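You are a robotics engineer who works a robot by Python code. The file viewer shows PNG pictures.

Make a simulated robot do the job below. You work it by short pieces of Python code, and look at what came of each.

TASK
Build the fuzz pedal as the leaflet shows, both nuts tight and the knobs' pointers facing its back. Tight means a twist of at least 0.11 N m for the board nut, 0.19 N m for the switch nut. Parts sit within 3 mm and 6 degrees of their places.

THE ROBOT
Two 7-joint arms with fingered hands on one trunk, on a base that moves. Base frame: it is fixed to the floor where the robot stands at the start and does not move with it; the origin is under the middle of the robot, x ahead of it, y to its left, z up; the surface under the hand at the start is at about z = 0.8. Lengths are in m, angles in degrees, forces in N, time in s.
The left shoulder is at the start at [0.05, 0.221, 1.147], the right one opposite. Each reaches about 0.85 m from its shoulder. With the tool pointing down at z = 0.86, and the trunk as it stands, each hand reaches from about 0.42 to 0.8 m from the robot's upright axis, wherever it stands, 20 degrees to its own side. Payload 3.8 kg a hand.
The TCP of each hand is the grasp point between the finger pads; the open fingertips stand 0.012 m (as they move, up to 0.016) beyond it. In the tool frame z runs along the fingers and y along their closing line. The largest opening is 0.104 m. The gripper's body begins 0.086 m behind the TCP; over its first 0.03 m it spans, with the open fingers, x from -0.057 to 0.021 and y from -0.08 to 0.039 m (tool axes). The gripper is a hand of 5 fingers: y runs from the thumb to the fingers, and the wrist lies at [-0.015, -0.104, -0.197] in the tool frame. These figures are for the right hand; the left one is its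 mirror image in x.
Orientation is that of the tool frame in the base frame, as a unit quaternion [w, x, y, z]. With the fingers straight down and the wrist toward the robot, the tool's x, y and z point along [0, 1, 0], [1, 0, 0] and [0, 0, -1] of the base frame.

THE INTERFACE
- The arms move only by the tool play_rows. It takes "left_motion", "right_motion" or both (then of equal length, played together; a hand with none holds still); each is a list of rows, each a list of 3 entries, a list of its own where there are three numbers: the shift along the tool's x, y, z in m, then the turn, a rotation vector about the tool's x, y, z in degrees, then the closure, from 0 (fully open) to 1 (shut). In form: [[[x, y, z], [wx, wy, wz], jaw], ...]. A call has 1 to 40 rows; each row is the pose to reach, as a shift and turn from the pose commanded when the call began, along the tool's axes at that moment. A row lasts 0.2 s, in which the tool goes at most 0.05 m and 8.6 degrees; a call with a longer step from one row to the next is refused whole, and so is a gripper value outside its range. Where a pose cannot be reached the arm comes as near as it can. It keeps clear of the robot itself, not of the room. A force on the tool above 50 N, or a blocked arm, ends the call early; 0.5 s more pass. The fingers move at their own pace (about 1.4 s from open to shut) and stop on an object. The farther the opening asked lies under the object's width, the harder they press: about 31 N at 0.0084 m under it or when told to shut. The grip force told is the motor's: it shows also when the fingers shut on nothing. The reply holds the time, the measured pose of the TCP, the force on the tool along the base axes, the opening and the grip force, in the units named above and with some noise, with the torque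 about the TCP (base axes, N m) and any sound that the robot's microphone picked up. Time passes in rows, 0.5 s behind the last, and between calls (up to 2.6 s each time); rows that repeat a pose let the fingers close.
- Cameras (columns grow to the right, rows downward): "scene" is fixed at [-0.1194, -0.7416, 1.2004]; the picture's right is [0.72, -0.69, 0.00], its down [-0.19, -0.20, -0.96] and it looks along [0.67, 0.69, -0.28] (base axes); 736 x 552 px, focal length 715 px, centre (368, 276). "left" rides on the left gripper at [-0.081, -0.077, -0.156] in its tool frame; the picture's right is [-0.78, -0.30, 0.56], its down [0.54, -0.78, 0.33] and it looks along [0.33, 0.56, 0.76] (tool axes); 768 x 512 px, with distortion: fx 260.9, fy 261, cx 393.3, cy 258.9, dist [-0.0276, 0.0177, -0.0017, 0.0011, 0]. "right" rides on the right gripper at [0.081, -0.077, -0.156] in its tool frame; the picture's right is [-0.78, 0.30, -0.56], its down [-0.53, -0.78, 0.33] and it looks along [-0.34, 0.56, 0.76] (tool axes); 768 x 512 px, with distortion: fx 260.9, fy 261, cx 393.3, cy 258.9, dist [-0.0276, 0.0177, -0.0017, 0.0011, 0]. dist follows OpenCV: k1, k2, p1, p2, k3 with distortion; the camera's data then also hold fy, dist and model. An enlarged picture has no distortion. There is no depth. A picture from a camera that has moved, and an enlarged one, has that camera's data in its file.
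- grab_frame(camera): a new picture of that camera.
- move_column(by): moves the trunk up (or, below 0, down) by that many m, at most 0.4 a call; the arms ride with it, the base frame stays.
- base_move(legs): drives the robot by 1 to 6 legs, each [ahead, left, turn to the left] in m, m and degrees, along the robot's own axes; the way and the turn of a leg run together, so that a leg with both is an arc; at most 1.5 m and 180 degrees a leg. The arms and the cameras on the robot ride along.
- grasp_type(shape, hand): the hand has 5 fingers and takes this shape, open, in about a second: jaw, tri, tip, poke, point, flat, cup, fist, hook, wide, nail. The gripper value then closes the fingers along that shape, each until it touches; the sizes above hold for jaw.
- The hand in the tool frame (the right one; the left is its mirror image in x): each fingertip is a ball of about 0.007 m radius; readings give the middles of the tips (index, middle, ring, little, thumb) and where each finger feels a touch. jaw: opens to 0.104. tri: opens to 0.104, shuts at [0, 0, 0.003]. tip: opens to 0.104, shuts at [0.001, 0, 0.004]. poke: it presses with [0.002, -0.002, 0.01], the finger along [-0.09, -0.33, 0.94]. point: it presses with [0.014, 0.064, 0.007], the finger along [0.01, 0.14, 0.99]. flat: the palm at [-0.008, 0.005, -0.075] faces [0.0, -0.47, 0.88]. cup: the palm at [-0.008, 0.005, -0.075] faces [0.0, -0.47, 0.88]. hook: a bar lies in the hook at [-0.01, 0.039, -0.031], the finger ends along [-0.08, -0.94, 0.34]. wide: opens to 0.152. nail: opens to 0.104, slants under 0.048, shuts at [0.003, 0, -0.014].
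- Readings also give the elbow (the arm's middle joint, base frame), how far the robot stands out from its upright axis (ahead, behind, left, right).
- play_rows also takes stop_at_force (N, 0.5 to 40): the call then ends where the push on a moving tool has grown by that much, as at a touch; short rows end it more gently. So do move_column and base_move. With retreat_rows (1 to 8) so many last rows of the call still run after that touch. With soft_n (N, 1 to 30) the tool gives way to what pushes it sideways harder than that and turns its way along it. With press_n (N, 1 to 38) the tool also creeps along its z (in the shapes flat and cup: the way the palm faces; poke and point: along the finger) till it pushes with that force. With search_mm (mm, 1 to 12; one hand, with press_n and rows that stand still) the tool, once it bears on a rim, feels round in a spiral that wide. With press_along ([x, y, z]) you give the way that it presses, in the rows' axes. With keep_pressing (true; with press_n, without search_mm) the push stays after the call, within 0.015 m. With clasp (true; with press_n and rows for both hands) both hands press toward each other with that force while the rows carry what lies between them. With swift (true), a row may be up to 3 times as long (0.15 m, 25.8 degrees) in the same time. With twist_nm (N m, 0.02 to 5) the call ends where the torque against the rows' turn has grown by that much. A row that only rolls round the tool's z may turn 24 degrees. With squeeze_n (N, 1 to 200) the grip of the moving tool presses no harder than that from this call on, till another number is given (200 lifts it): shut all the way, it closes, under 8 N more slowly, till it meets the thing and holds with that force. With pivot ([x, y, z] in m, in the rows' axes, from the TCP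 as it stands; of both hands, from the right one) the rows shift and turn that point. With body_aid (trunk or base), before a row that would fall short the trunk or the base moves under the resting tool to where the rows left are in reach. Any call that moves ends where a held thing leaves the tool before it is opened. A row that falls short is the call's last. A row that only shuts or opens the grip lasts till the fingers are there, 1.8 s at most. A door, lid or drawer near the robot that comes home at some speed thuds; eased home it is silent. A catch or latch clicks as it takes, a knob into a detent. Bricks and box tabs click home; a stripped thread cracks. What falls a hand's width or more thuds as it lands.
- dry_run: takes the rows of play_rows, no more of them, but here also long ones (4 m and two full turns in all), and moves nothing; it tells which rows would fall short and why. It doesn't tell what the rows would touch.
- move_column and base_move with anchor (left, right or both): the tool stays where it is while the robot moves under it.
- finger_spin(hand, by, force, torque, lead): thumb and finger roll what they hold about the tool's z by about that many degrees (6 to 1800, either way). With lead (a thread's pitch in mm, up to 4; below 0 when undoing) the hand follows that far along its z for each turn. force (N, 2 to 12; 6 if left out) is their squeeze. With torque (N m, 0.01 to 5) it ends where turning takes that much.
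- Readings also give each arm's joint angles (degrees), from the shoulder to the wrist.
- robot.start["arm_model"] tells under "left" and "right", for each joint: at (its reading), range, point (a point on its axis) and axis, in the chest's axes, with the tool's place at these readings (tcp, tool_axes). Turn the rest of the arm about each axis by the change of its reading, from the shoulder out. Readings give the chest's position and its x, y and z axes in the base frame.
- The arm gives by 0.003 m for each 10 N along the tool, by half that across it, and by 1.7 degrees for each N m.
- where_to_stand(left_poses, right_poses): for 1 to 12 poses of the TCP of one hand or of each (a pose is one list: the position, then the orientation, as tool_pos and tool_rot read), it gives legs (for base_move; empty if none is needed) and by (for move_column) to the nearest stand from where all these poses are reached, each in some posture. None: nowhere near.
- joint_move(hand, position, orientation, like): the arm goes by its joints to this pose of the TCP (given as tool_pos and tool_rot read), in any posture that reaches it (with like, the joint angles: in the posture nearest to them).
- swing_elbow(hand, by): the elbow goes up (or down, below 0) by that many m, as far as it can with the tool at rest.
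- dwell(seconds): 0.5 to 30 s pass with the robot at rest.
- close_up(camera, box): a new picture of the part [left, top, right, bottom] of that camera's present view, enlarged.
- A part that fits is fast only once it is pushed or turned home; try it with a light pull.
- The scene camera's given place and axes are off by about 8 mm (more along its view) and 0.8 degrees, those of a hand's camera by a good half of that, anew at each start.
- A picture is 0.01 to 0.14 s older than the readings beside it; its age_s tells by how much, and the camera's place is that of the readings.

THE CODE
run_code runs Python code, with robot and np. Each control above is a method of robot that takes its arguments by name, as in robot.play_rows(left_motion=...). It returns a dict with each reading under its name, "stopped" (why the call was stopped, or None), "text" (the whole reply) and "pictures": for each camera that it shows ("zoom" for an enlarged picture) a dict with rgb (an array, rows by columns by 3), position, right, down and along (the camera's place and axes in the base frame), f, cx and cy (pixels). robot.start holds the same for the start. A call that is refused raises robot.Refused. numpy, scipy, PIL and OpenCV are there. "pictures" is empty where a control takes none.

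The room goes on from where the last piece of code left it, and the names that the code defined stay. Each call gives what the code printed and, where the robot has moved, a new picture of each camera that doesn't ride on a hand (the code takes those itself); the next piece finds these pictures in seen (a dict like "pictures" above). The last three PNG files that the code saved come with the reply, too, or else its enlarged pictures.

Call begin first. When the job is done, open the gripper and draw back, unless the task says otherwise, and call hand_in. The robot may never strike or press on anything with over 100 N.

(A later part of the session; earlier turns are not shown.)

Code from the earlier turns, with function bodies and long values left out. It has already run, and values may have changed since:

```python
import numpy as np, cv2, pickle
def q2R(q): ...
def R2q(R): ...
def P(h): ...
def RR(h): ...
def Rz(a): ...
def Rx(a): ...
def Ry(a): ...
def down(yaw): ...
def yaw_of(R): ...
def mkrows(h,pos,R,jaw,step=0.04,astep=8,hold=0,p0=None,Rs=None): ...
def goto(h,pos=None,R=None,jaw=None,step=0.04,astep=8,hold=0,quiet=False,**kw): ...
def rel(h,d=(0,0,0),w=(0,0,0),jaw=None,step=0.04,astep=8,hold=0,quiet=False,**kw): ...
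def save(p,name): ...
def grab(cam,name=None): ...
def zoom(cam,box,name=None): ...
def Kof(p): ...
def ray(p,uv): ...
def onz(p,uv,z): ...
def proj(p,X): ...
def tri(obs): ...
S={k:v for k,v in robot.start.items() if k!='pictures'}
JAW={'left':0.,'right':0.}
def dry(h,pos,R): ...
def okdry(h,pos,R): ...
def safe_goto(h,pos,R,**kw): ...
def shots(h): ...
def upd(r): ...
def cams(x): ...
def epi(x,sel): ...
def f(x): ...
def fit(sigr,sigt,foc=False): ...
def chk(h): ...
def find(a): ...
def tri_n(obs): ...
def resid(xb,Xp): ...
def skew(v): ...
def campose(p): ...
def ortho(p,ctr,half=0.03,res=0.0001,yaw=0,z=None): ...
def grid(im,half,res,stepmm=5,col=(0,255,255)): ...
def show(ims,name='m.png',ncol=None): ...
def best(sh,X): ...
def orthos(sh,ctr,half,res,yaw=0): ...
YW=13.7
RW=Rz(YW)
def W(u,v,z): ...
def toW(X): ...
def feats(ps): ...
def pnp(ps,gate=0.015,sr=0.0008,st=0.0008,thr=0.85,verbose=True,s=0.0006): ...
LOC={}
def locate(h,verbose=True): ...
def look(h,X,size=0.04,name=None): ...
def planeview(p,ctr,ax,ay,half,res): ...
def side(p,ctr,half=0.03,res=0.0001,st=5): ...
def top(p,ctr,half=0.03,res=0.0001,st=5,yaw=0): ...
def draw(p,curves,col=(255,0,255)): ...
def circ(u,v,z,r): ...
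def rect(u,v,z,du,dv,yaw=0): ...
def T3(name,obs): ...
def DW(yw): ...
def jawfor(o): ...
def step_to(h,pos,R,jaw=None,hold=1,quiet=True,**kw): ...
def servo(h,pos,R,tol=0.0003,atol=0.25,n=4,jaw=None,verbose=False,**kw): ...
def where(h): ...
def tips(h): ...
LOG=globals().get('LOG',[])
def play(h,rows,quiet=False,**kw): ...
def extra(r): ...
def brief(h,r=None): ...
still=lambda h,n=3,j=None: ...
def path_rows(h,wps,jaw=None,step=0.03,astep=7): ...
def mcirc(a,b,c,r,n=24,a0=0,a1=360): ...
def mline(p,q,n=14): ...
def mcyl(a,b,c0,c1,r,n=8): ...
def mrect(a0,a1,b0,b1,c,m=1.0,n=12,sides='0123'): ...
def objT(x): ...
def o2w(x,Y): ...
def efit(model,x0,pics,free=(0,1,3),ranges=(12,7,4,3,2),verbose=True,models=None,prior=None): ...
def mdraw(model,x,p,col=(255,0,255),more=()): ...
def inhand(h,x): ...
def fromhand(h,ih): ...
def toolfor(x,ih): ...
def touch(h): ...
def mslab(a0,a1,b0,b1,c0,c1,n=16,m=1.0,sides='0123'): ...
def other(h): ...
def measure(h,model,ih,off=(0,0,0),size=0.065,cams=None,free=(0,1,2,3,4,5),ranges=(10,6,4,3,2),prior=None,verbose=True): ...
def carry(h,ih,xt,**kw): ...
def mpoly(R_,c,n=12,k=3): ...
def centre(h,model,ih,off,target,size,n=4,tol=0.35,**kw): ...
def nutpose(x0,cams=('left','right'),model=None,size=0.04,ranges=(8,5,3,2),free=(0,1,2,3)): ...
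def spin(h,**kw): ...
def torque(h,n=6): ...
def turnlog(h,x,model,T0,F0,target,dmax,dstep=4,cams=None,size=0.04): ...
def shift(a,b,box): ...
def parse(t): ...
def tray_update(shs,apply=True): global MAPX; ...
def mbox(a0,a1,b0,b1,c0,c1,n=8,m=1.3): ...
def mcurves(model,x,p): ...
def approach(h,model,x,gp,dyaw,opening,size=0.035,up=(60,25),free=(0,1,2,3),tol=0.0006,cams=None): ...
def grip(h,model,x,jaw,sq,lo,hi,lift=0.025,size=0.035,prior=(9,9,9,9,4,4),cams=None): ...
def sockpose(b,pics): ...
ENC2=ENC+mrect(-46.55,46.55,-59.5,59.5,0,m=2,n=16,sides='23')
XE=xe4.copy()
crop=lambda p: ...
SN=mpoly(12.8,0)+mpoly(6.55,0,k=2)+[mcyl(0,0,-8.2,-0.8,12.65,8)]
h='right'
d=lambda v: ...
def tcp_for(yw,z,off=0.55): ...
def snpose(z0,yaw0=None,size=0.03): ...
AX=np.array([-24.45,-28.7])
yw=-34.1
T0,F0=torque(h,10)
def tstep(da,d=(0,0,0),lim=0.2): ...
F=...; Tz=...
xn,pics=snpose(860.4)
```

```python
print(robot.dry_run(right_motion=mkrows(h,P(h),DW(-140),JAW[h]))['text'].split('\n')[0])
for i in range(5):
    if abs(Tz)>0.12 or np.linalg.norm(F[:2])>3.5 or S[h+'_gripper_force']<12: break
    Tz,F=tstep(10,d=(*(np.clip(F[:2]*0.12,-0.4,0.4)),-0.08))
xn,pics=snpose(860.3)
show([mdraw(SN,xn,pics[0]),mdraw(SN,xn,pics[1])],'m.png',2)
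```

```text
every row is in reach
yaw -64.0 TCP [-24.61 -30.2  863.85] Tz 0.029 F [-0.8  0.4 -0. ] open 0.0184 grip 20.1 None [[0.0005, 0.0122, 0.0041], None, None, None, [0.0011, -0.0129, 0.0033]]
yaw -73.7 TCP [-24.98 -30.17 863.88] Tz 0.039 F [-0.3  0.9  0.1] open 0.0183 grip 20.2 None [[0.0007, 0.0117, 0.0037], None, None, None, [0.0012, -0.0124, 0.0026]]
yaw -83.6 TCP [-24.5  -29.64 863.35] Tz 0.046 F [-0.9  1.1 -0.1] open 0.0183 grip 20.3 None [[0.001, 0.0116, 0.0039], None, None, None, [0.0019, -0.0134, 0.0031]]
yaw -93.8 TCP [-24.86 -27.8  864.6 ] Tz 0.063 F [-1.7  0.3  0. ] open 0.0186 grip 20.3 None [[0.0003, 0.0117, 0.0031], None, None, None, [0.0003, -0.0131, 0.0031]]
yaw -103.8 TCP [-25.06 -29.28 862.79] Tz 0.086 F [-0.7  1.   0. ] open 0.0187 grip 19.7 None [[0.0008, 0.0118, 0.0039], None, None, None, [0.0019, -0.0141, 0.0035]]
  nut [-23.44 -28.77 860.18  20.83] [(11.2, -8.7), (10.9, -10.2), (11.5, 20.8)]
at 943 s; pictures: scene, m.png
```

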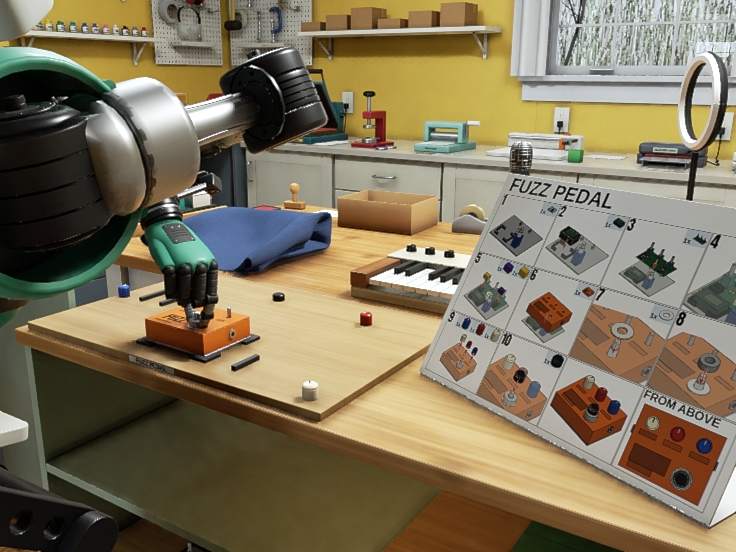

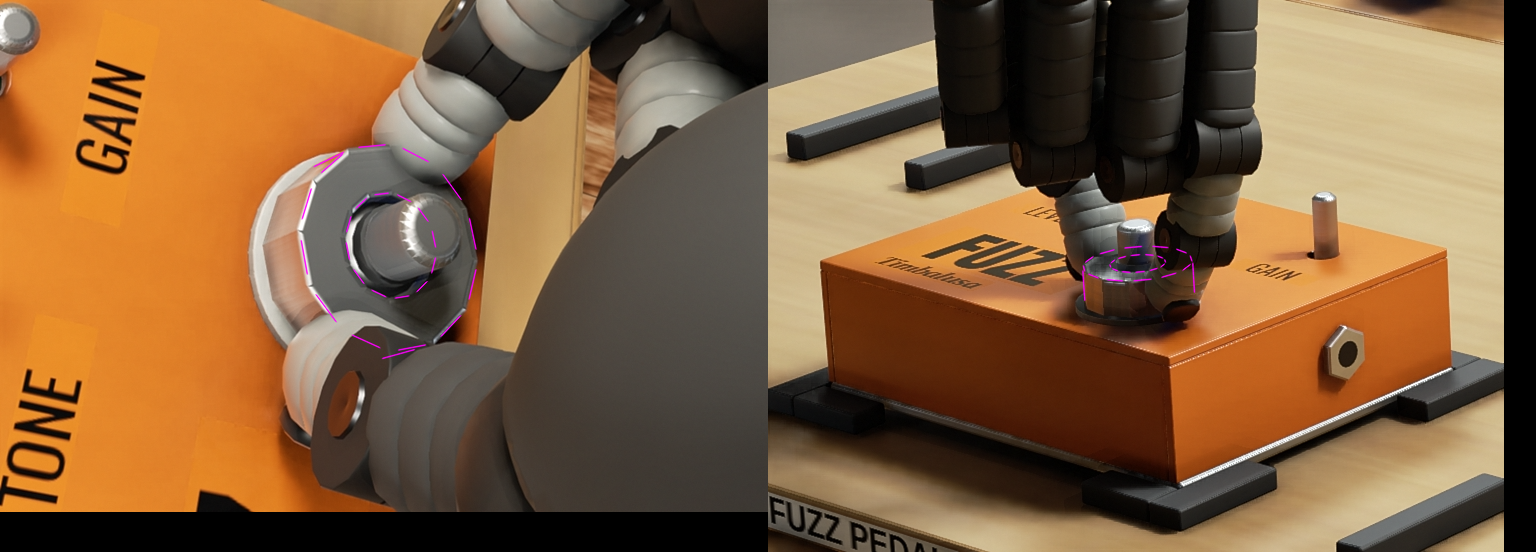

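```python
def regrip(yw,sq=28,z=863.8):
    global T0,xn,pics
    rel(h,[0,0,0.0006],jaw=jawfor(33),hold=3,quiet=True)
    rel(h,[0,0,0.002],hold=1,quiet=True)
    locate(h,verbose=False)
    r=step_to(h,tcp_for(yw,866.5),DW(yw),astep=5,hold=2,stop_at_force=3)
    xn,pics=snpose(860.2)
    AX[:]=xn[:2]
    yw=yw+((xn[3]-yw+15)%30-15)
    servo(h,tcp_for(yw,z),DW(yw),tol=0.0005,atol=0.6,n=3,stop_at_force=3); tips(h)
    T0,F0=torque(h,10); print('zero',T0,F0)
    r=rel(h,jaw=jawfor(9),hold=4,squeeze_n=sq)
    T,F=torque(h,4); print(T,F,S.get(h+'_touch')); return F
F=regrip(-39)
Tz=0
for i in range(3):
    if abs(Tz)>0.2 or np.linalg.norm(F[:2])>3.8 or S[h+'_gripper_force']<12: break
    Tz,F=tstep(10,d=(*(np.clip(F[:2]*0.12,-0.4,0.4)),-0.05),lim=0.25)
xn,pics=snpose(860.1)
show([mdraw(SN,xn,pics[0]),mdraw(SN,xn,pics[1])],'m.png',2)
```

```text
nut [-23.92 -28.55 859.94  -8.02] [(13.8, -8.0), (13.3, -7.8), (11.6, 13.3)]
r W [-24.14 -28.76 864.26] yawW -37.81 tilt [ 0.57 -0.12] read [-24.2 -29.2 862.8] F [-0.  -0.9 -0.7] open 0.0321 grip 0.0
  index [ -6.  -43.8 861.3] middle [-33.4 -33.3 911.8] thumb [-43.6 -13.6 861.2] mid [-24.8 -28.7 861.3] {}
zero [-0.0083  0.0041  0.009 ] [0.05   0.0022 0.124 ]
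r t 957.3 readW [-23.7 -29.4 862. ] yawW -37.8 F [-0.  -0.4 -0. ] T [-0.02, -0.04, 0.01] open 0.0193 grip 27.9
[-0.0181 -0.0213  0.005 ] [-0.7117 -0.2382 -0.105 ] [[0.0005, 0.0124, 0.0032], None, None, None, [-0.0001, -0.0113, 0.0016]]
yaw -47.3 TCP [-25.07 -28.51 864.33] Tz 0.116 F [-0.3  0.4 -0.1] open 0.019 grip 28.0 None [[-0.0003, 0.0127, 0.004], None, None, None, [0.001, -0.0133, 0.0026]]
yaw -57.4 TCP [-25.26 -28.86 864.51] Tz 0.138 F [-1.3  0.4  0.1] open 0.0191 grip 27.7 None [[-0.0002, 0.0126, 0.0042], None, None, None, [0.001, -0.0125, 0.0027]]
yaw -67.1 TCP [-24.99 -28.2  864.46] Tz 0.196 F [-0.2  0.7  0.1] open 0.0187 grip 27.6 None [[0.0, 0.0124, 0.0039], None, None, None, [0.0009, -0.0127, 0.0027]]
  nut [-23.94 -28.85 860.09   0.13] [(11.0, -4.0), (11.2, 0.1), (10.8, 1.6)]
at 973 s; pictures: scene, m.png
```

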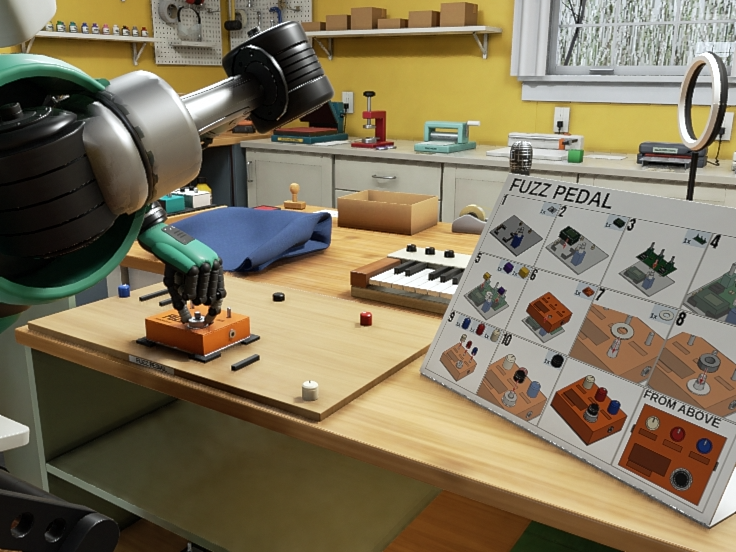

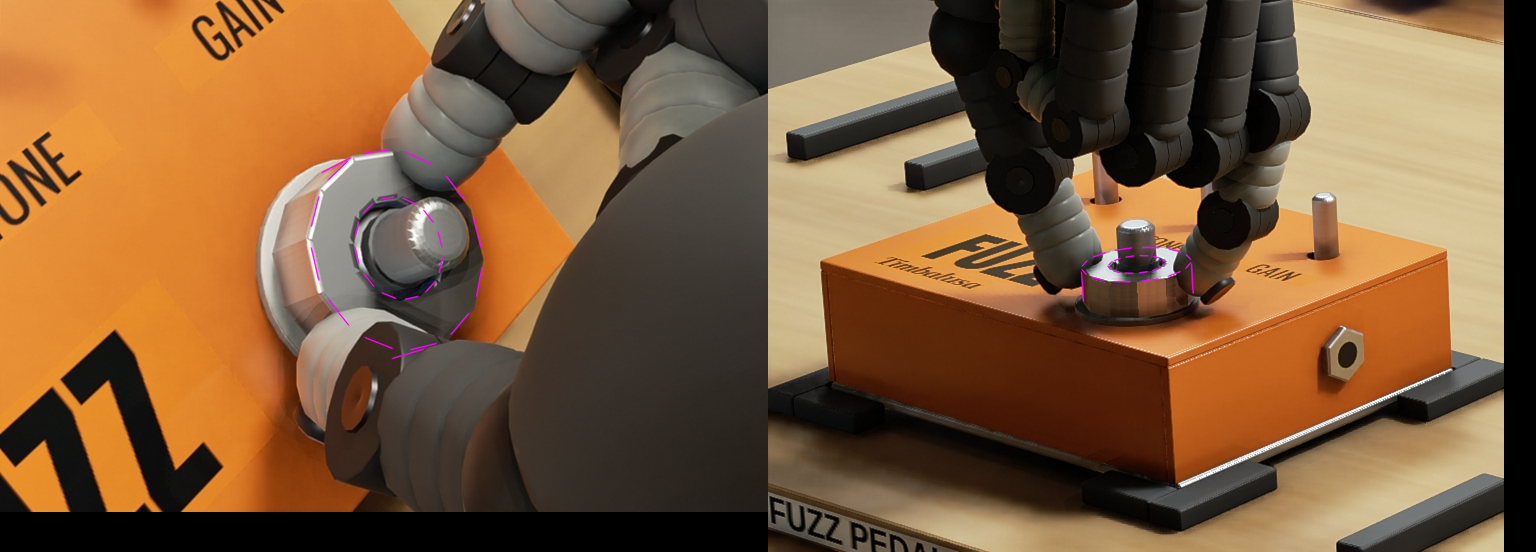

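```python
for i in range(4):
    if abs(Tz)>0.25 or np.linalg.norm(F[:2])>3.8 or S[h+'_gripper_force']<12: break
    Tz,F=tstep(7,d=(*(np.clip(F[:2]*0.12,-0.4,0.4)),-0.05),lim=0.15)
    xn,pics=snpose(860.0)
T,F=torque(h,12); print(T-T0,F)
show([mdraw(SN,xn,pics[0]),mdraw(SN,xn,pics[1])],'m.png',2)
```

```text
yaw -74.7 TCP [-20.22 -29.05 869.69] Tz -0.017 F [ 1.  -0.8 11.7] open 0.0139 grip 18.8 None [[-0.0026, 0.0104, 0.0087], None, None, None, [-0.004, -0.013, 0.0081]]
  nut [-24.75 -28.52 860.04  -3.91] [(10.3, -3.9), (9.8, -7.5), (9.2, 3.3)]
yaw -82.0 TCP [-19.64 -29.77 868.49] Tz 0.051 F [ 6.2  0.6 11.7] open 0.0139 grip 17.5 None [[0.0005, 0.0088, 0.0095], None, None, None, [-0.0044, -0.013, 0.0076]]
  nut [-24.34 -28.48 859.9   -3.8 ] [(11.0, -7.0), (11.3, -3.8), (9.5, 11.1)]
[ 0.0178 -0.0707  0.1018] [ 8.5414  0.4542 12.2808]
at 988 s; pictures: scene, m.png
```

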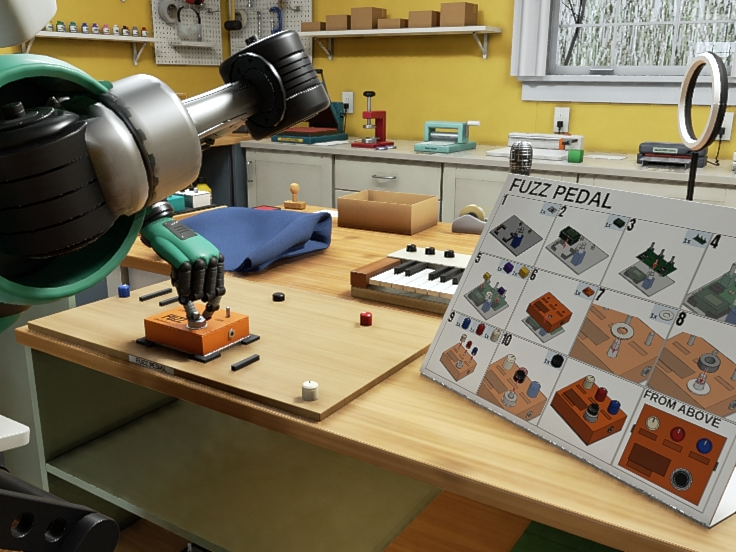

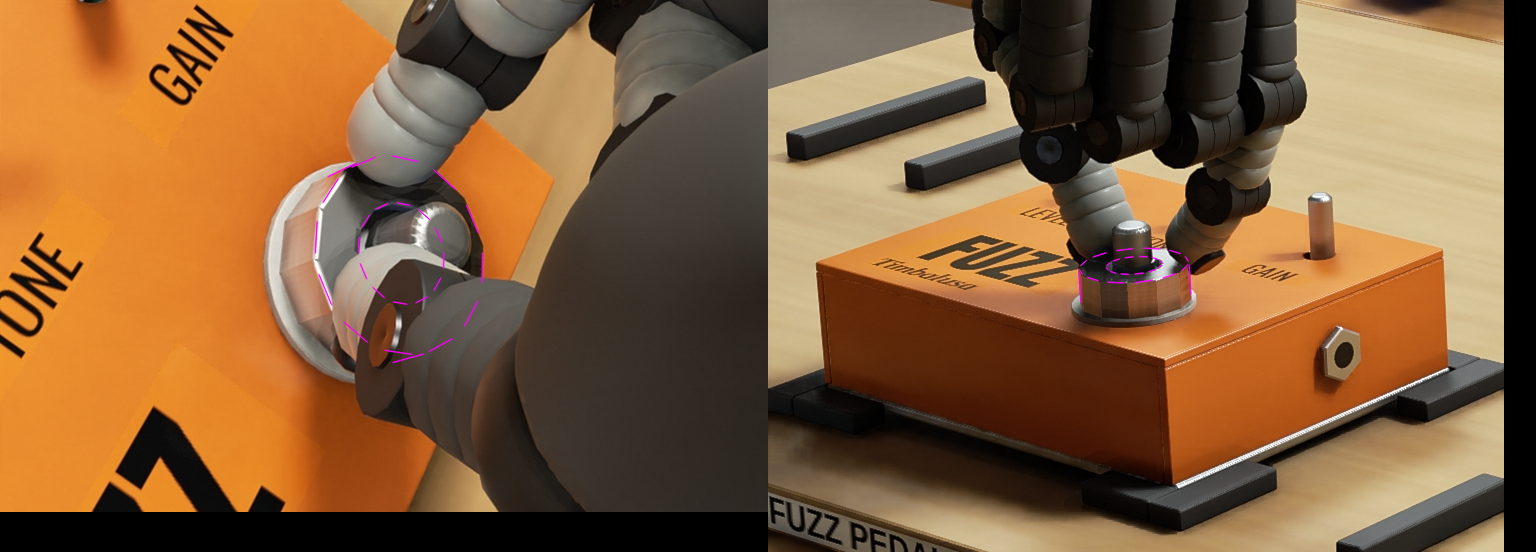

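```python
Rs=RR(h); d=lambda v:(Rs.T@RW@np.array(v)/1000).tolist()
rows=[[d([0,0,3]),[0,0,0],jawfor(15)],[d([0,0,6]),[0,0,0],jawfor(22)],[d([0,0,8]),[0,0,0],jawfor(33)],[d([0,0,9]),[0,0,0],jawfor(33)],[d([0,0,9]),[0,0,0],jawfor(33)]]
r=play(h,rows)
rel(h,[0,0,0.03],step=0.008,hold=1,stop_at_force=4)
locate(h,verbose=False); step_to(h,tcp_for(-50,905),DW(-50),hold=2)
xn,pics=snpose(860.0); where(h)
ps=[look(h,o2w(XE,(0,0,-10)),0.09),look('scene',o2w(XE,(0,0,-10)),0.08)]
xe=efit(ENC2,XE,ps,free=(0,1,2,3,4,5),ranges=(6,4,3,2))
show([mdraw(SN,xn,pics[0]),mdraw(SN,xn,pics[1]),mdraw(ENC2,xe,ps[0]),mdraw(ENC2,xe,ps[1])],'m.png',2)
```

```text
r t 989.5 readW [-24.1 -29.3 872.5] yawW -81.9 F [ 0.2 -0.4 -0.1] T [0.0, -0.03, 0.02] open 0.0355 grip 0.1
r t 991.3 readW [-24.2 -31.2 902.3] yawW -81.9 F [-1.   0.2 -0.7] T [0.0, -0.02, -0.02] open 0.0348 grip 0.0
  nut [-24.6  -28.53 859.86  -3.2 ] [(14.7, -3.4), (14.7, -3.2), (13.9, 10.9)]
r W [-25.26 -29.57 904.95] yawW -49.76 tilt [0.25 0.14] read [-24.7 -30.1 903.5] F [-0.   0.1  0.2] open 0.0348 grip 0.1
  fit [  1.31  -0.37 849.55  -0.23   0.29  -0.11] n 296 inl 0.78 med 0.47
at 993 s; pictures: scene, m.png
```

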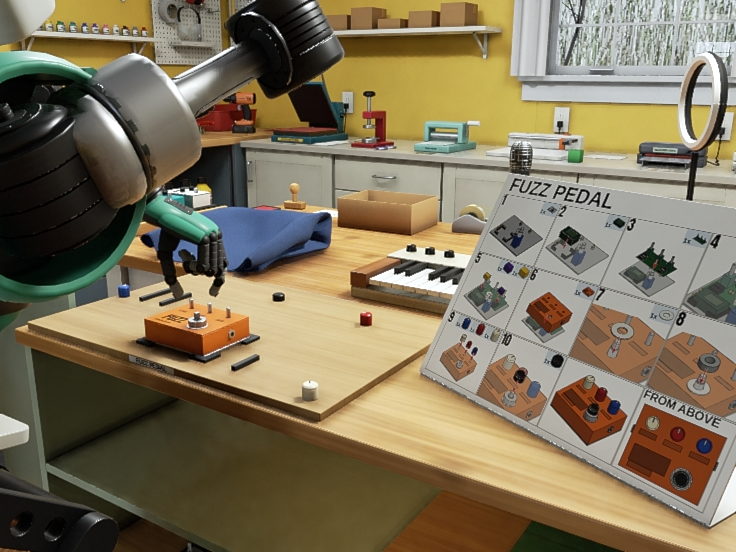

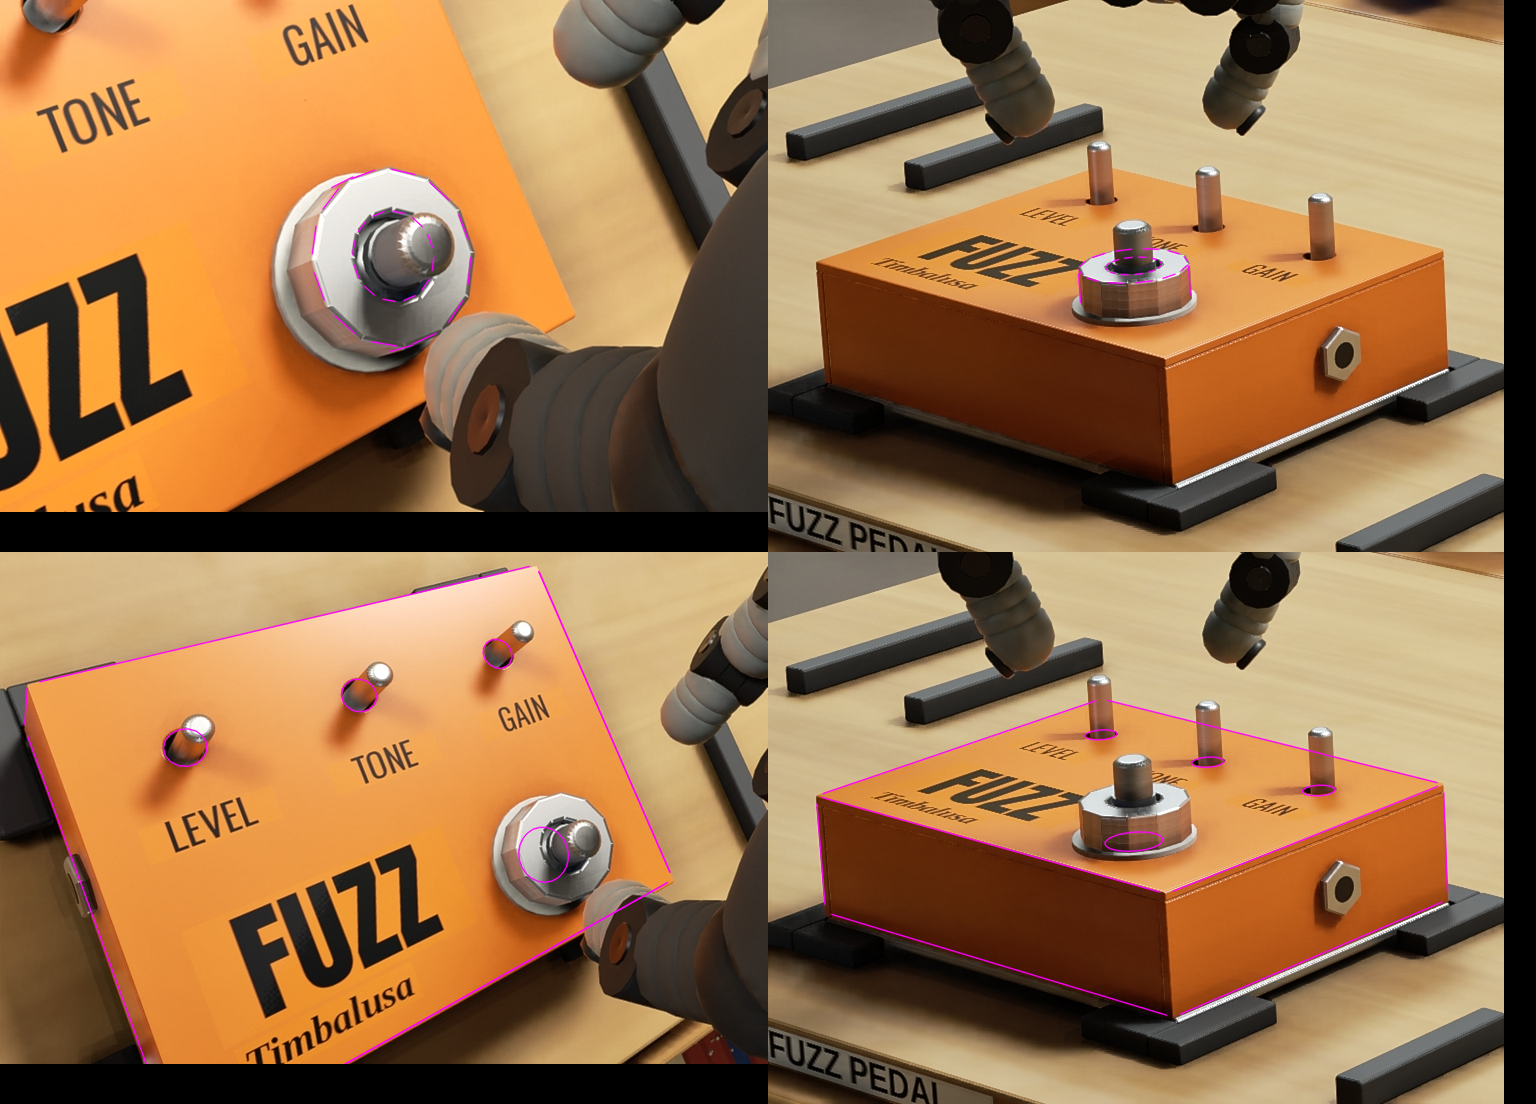

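```python
XE=xe.copy(); AX[:]=xn[:2]; yw=-33.2
rel(h,jaw=jawfor(31),hold=2,quiet=True); locate(h,verbose=False)
step_to(h,tcp_for(yw,875),DW(yw),step=0.008,hold=2); locate(h,verbose=False)
step_to(h,tcp_for(yw,865.5),DW(yw),step=0.003,hold=2,stop_at_force=3)
T0,F0=torque(h,12); print('zero',T0,F0)
servo(h,tcp_for(yw,864.0),DW(yw),tol=0.0004,atol=0.6,n=3,stop_at_force=3); tips(h)
r=rel(h,jaw=jawfor(24),hold=3,squeeze_n=3,quiet=True); locate(h,verbose=False); where(h); tips(h)
r=rel(h,[0,0,-0.0012],step=0.0004,hold=3,quiet=True,stop_at_force=2.5); locate(h,verbose=False); where(h); tips(h)
print(torque(h,4))
xn,pics=snpose(859.9)
show([mdraw(SN,xn,pics[0]),mdraw(SN,xn,pics[1]),side(pics[1],W(*AX,857),0.025,0.0001,st=2)],'m.png',2)
```

```text
zero [-0.0024 -0.0028 -0.0025] [-0.0393  0.043   0.04  ]
r W [-24.89 -29.73 864.  ] yawW -33.29 tilt [0.13 0.21] read [-25.2 -30.6 863.6] F [-1.  -0.5 -1. ] open 0.0319 grip 0.1
  index [ -4.7 -42.  859.7] middle [-32.9 -34.5 911.6] thumb [-44.5 -17.7 861.1] mid [-24.6 -29.8 860.4] {}
r W [-25.09 -29.49 864.  ] yawW -33.31 tilt [0.12 0.18] read [-25.3 -30.5 863.6] F [-0.7  0.4 -0. ] open 0.0274 grip 2.8
  index [-10.  -39.4 860.3] middle [-33.6 -34.3 916.8] thumb [-41.1 -18.7 861.9] mid [-25.5 -29.1 861.1] {'right_touch': [[-0.0001, 0.012, 0.003], None, None, None, [0.0, -0.0126, 0.003]]}
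r W [-25.18 -29.43 862.74] yawW -33.30 tilt [0.12 0.21] read [-25.6 -28.9 861.1] F [-1.   0.4  1.5] open 0.0274 grip 3.1
  index [-10.  -39.3 859. ] middle [-33.6 -34.3 915.5] thumb [-41.2 -18.7 860.6] mid [-25.6 -29.  859.8] {'right_touch': [[0.0004, 0.0121, 0.0027], None, None, None, [-0.0003, -0.0128, 0.0019]]}
(array([ 0.0024, -0.0006,  0.0125]), array([-0.8299,  0.4905,  1.195 ]))
  nut [-24.7  -29.14 860.08  -4.99] [(11.1, -5.2), (11.1, -5.0), (10.1, 12.4)]
at 1010 s; pictures: scene, m.png
```

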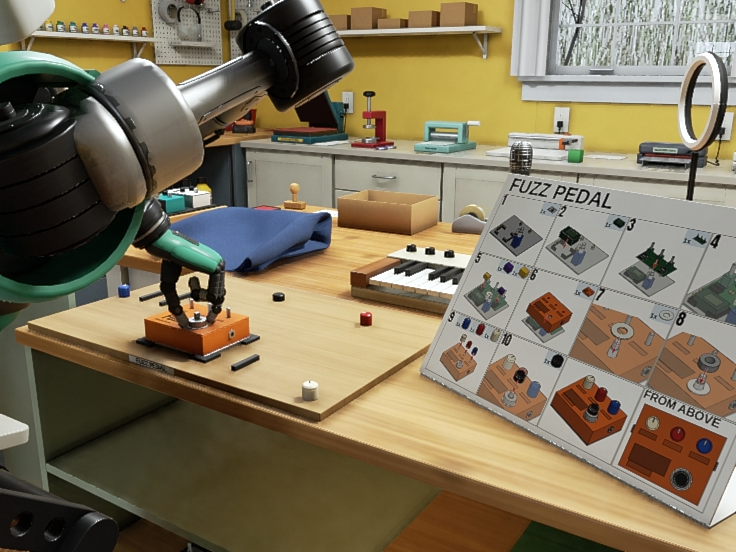

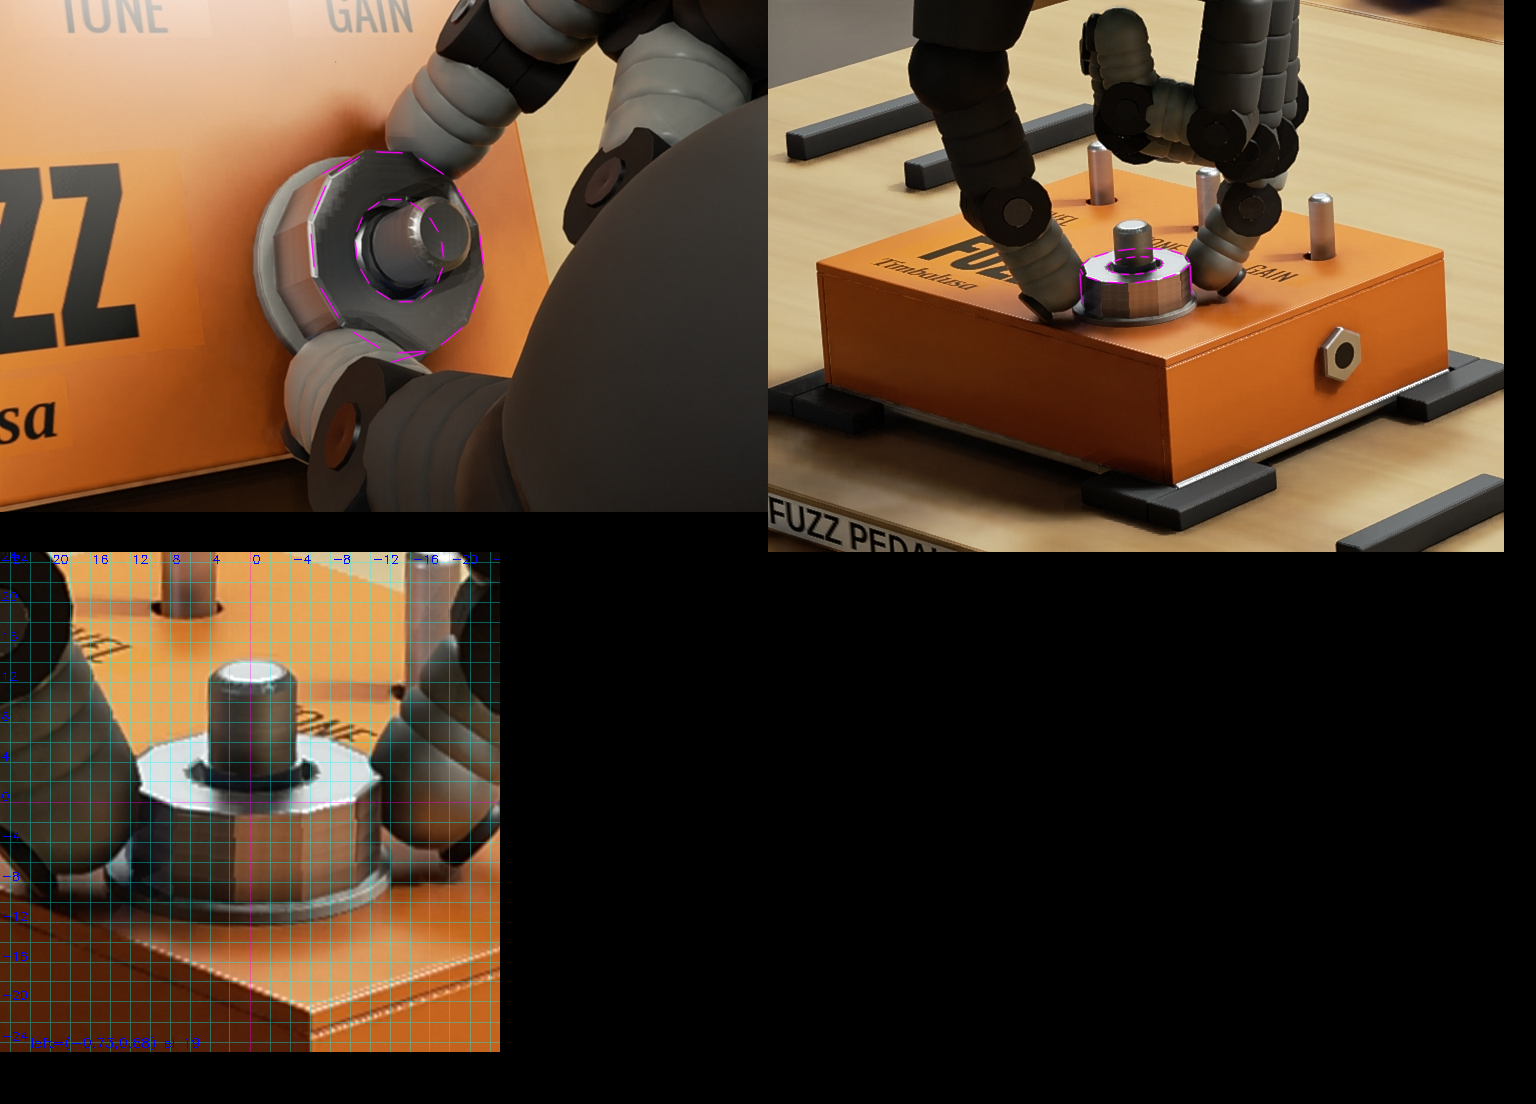

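```python
r=rel(h,jaw=jawfor(29),hold=3,quiet=True)
r=rel(h,RW@np.array([0,0.3,-1.2])/1000,step=0.0004,hold=3,quiet=True,stop_at_force=2.5); locate(h,verbose=False); where(h); tips(h)
r=rel(h,jaw=jawfor(9),hold=4,squeeze_n=28); locate(h,verbose=False); where(h); tips(h); print(torque(h,4))
p0=look('scene',W(*AX,857),0.03)
def tq(da,lim):
    r=rel(h,(0,0,0),[0,0,-da],astep=2.5,hold=0,twist_nm=lim,quiet=True)
    T,F=torque(h,4)
    print('yaw %.1f'%(yaw_of(RR(h))-YW),'Tz %.3f'%(T[2]-T0[2]),'F',F.round(1),'open',S[h+'_opening'],'grip',S[h+'_gripper_force'],r['stopped'],S.get(h+'_touch'))
    return T[2]-T0[2],F
Tz,F=tq(13,0.3)
if 0.1<Tz<0.26 and abs(F[2])<5 and np.linalg.norm(F[:2])<4: Tz,F=tq(7,0.12)
xn,pics=snpose(859.9)
show([mdraw(SN,xn,pics[0]),mdraw(SN,xn,pics[1]),side(p0,W(*AX,857),0.025,0.0001,st=2)],'m.png',2)
```

```text
> stopped in row 5 (right hand): the force on the tool changed by as much as was asked; the commanded pose now lies on the row's line, as far along as the tool got
r W [-25.46 -29.76 862.99] yawW -33.30 tilt [0.11 0.21] read [-25.9 -29.2 861.3] F [-0.1 -0.5 -0.1] open 0.0286 grip 0.1
  index [-10.  -39.9 860.1] middle [-33.9 -34.6 915.8] thumb [-42.4 -18.7 859.3] mid [-26.2 -29.3 859.7] {'right_touch': [[0.0015, 0.0118, 0.0027], None, None, None, [0.0, -0.0125, 0.0028]]}
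r t 1013.6 readW [-25.3 -30.1 862.3] yawW -33.2 F [ 0.7 -0.7  0.9] T [-0.01, -0.03, -0.01] open 0.0187 grip 27.9
r W [-25.39 -29.99 862.98] yawW -33.34 tilt [0.16 0.2 ] read [-25.3 -30.1 862.3] F [ 0.7 -0.7  0.9] open 0.0187 grip 27.9
  index [-11.2 -37.7 858.9] middle [-32.8 -35.  917.6] thumb [-40.6 -20.6 861.1] mid [-25.9 -29.1 860. ] {'right_touch': [[0.0003, 0.012, 0.0033], None, None, None, [0.0006, -0.0127, 0.0026]]}
(array([-0.004 , -0.0376, -0.0025]), array([ 1.2217, -1.0157,  0.9075]))
yaw -46.2 Tz 0.105 F [1.6 0.5 1.8] open 0.0174 grip 27.8 None [[0.0011, 0.0116, 0.0041], None, None, None, [0.0001, -0.0134, 0.002]]
   > stopped in row 3 (right hand): the torque grew by the amount asked; the commanded pose is now the measured one
yaw -52.1 Tz 0.242 F [ 0.3  0.6 -0.1] open 0.0176 grip 28.3 stopped in row 3 (right hand): the torque grew by the amount asked; the commanded pose is now the measured one [[-0.0003, 0.0115, 0.0036], None, None, None, [-0.0004, -0.0136, 0.0021]]
  nut [-24.18 -28.85 860.02  13.96] [(10.8, -12.1), (9.3, 0.3), (11.7, 14.0)]
at 1023 s; pictures: scene, m.png
```

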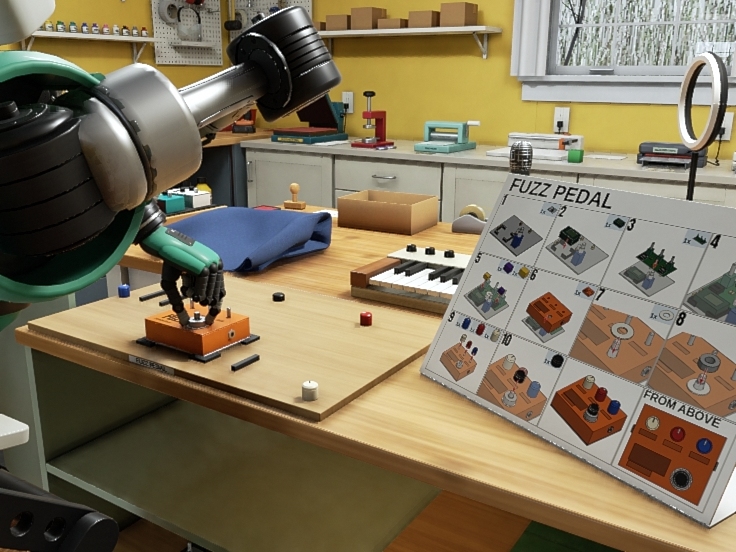

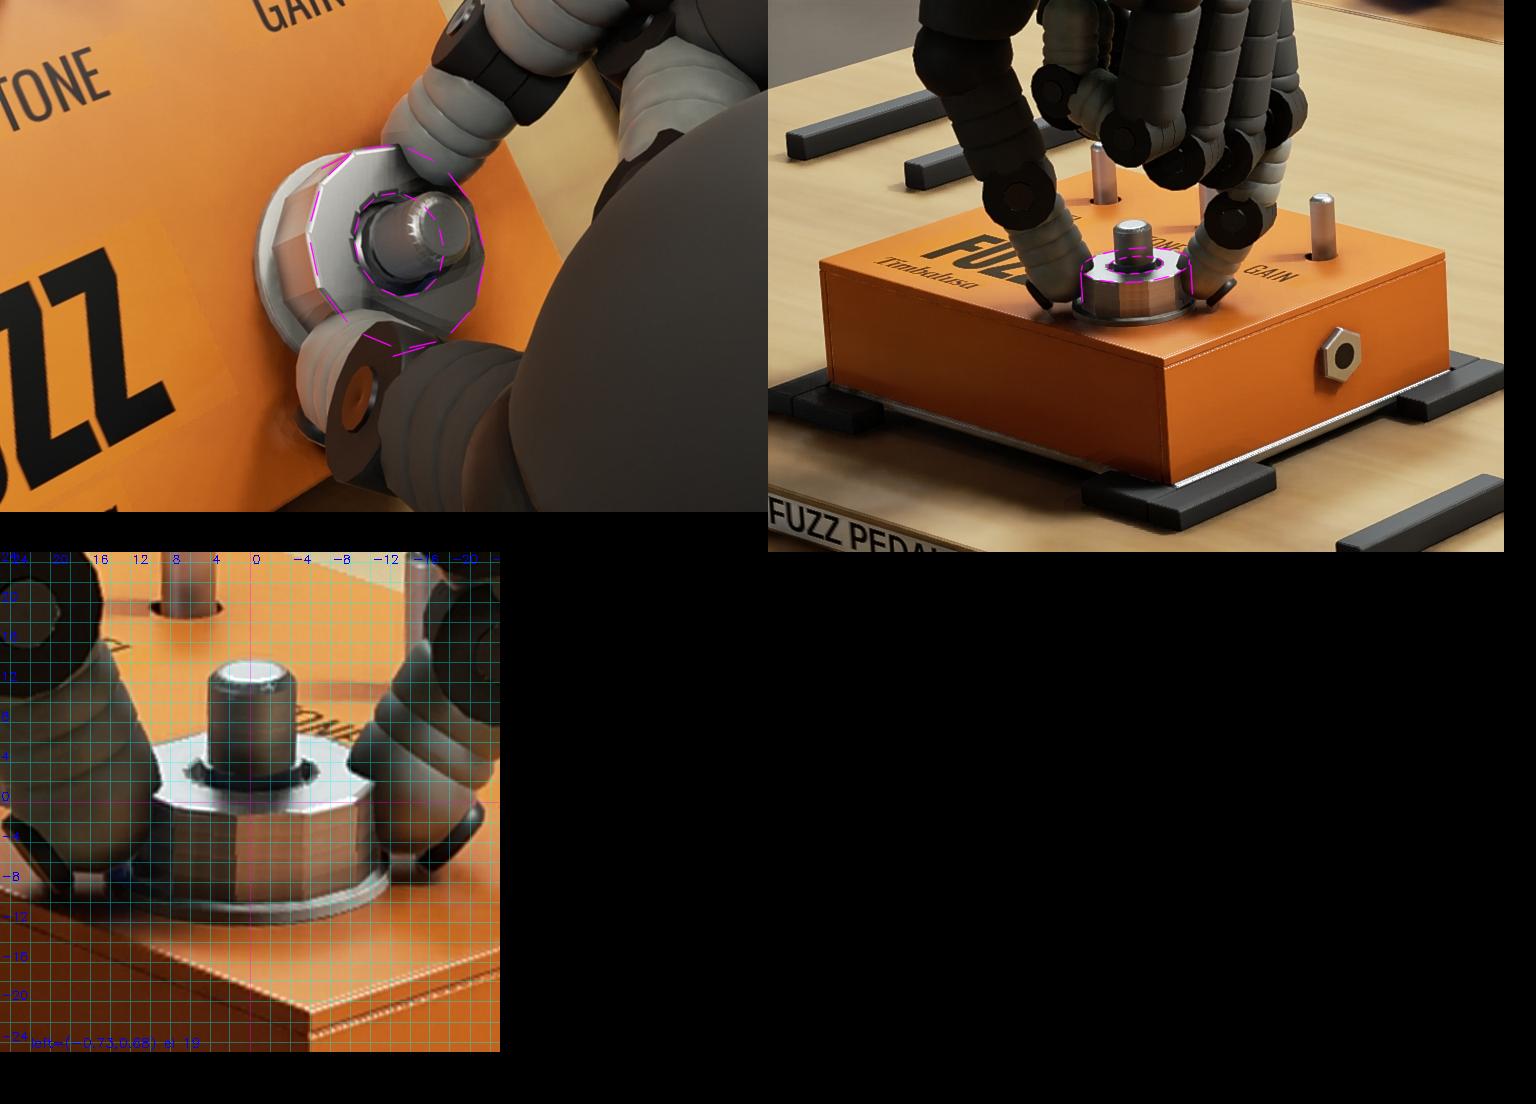

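```python
vals=[]
for i in range(8):
    upd(robot.dwell(seconds=0.5)); vals.append(S[h+'_ft_torque'][2])
print(vals,np.mean(vals),S.get(h+'_touch'))
for l in LOG[-2:]: print(l[2],[t for t in l[3].split('\n') if t.startswith(('right_ft','right_tool','sound','stopped'))])
xn,pics=snpose(859.9); where(h)
ps=[look(h,o2w(XE,(0,0,-10)),0.09),look('scene',o2w(XE,(0,0,-10)),0.08)]
xe=efit(ENC2,XE,ps,free=(0,1,2,3,4,5),ranges=(6,4,3,2))
show([mdraw(SN,xn,pics[0]),mdraw(SN,xn,pics[1]),mdraw(ENC2,xe,ps[0]),mdraw(ENC2,xe,ps[1])],'m.png',2)
```

```text
[0.24, 0.25, 0.23, 0.23, 0.24, 0.27, 0.26, 0.28] 0.25 [[0.0003, 0.0118, 0.0039], None, None, None, [0.0012, -0.0126, 0.0026]]
{'twist_nm': 0.3} ['right_tool_pos: [0.3695, 0.1198, 0.8623]', 'right_tool_rot: [0.0, 0.875, 0.484, 0.003]', 'right_ft_force: [2.8, 2.7, 2.1]', 'right_ft_torque: [-0.01, -0.04, 0.17]']
{'twist_nm': 0.12} ['right_tool_pos: [0.3693, 0.1204, 0.8615]', 'right_tool_rot: [-0.003, 0.901, 0.435, 0.005]', 'right_ft_force: [0.3, 0.5, 1.1]', 'right_ft_torque: [0.01, -0.06, 0.21]', 'stopped in row 3 (right hand): the torque grew by the amount asked; the commanded pose is now the measured one']
  nut [-24.21 -28.77 860.01 -15.07] [(12.5, -15.1), (9.9, -0.8), (12.4, 13.9)]
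r W [-25.08 -29.68 862.83] yawW -52.13 tilt [0.43 0.32] read [-24.2 -30.  861.6] F [-0.4 -0.3 -0.1] open 0.0176 grip 28.2
  fit [  1.85  -0.57 849.52  -0.82   0.32  -0.16] n 287 inl 0.77 med 0.51
at 1027 s; pictures: scene, m.png
```

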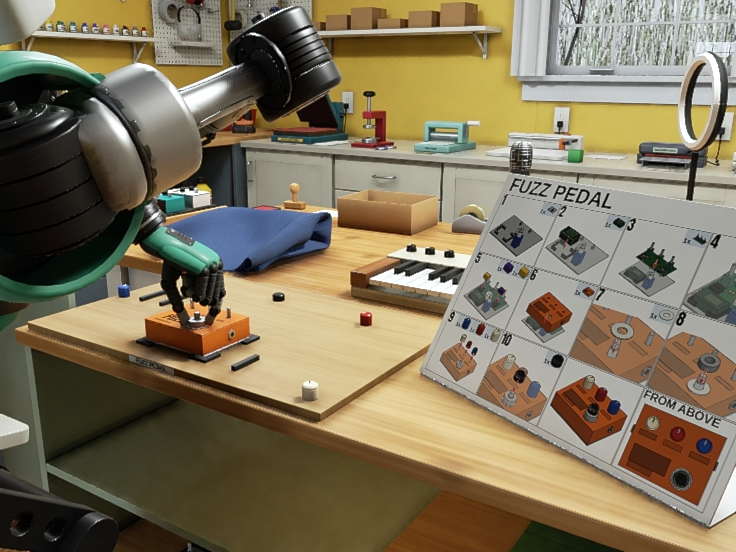

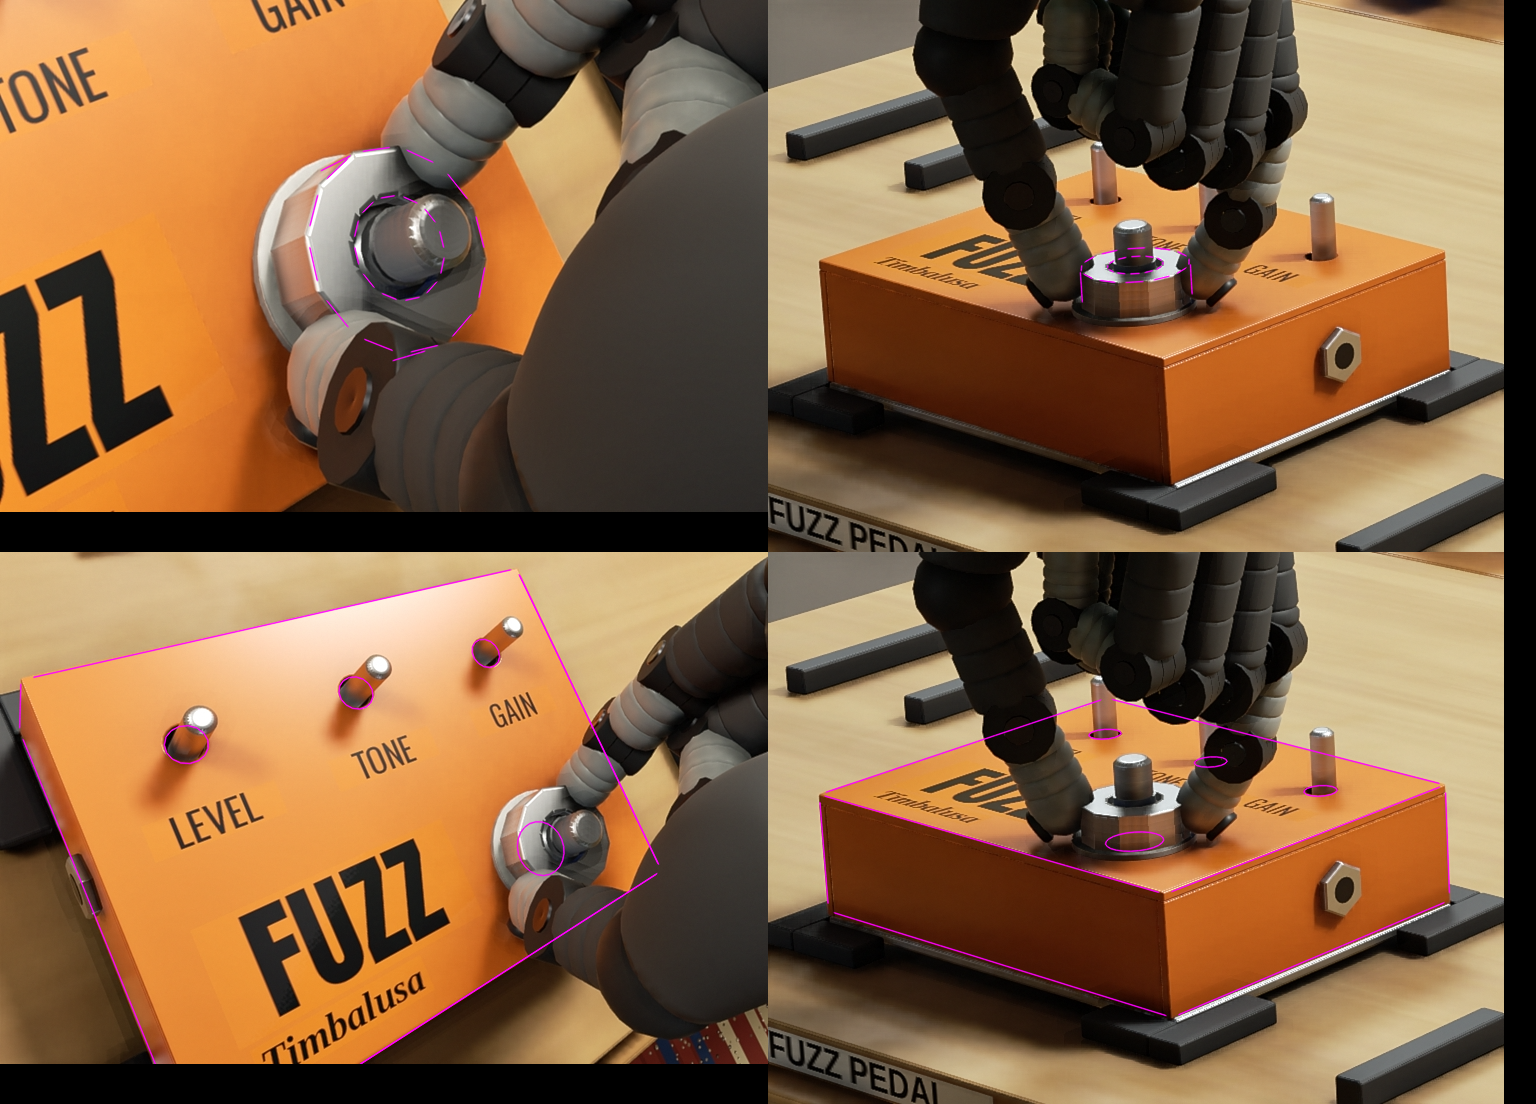

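```python
Tz,F=tq(3,0.1)
T,F=torque(h,6); print(T,F)
xa,pics0=snpose(859.9)
rel(h,(0,0,0),[0,0,6],astep=2,hold=1,quiet=True); print(torque(h,3))
Rs=RR(h); d=lambda v:(Rs.T@RW@np.array(v)/1000).tolist()
rows=[[d([0,0,0.3]),[0,0,0],jawfor(22)],[d([0,0,1]),[0,0,0],jawfor(28)],[d([0,0,2]),[0,0,0],jawfor(33)],[d([0,0,3]),[0,0,0],jawfor(33)],[d([0,0,3]),[0,0,0],jawfor(33)]]
r=play(h,rows)
rel(h,[0,0,0.03],step=0.008,hold=2,stop_at_force=4)
xn,pics=snpose(859.9)
show([mdraw(SN,xa,pics0[0]),mdraw(SN,xa,pics0[1]),mdraw(SN,xn,pics[0]),mdraw(SN,xn,pics[1])],'m.png',2)
```

```text
yaw -55.0 Tz 0.330 F [ 0.6  0.5 -0.1] open 0.0176 grip 28.2 None [[0.0002, 0.0125, 0.004], None, None, None, [0.0024, -0.0139, 0.0024]]
[ 0.0022 -0.0263  0.2883] [0.5978 0.9041 0.0733]
  nut [-24.64 -28.8  860.14  12.4 ] [(11.6, -15.4), (10.5, 2.8), (11.7, 12.4)]
(array([-0.0306, -0.0269,  0.1333]), array([-0.7881, -0.446 ,  0.0567]))
r t 1037.7 readW [-25.4 -28.7 864.3] yawW -49.6 F [-0.3 -0.2  0.1] T [0.01, 0.02, 0.0] open 0.0326 grip 0.1
r t 1039.4 readW [-25.8 -30.8 894.2] yawW -49.6 F [ 0.4 -0.3 -0. ] T [-0.01, 0.01, 0.03] open 0.0326 grip 0.0
  nut [-24.43 -28.59 860.06  13.24] [(15.5, -16.4), (14.3, 5.3), (15.5, 13.2)]
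at 1039 s; pictures: scene, m.png
```

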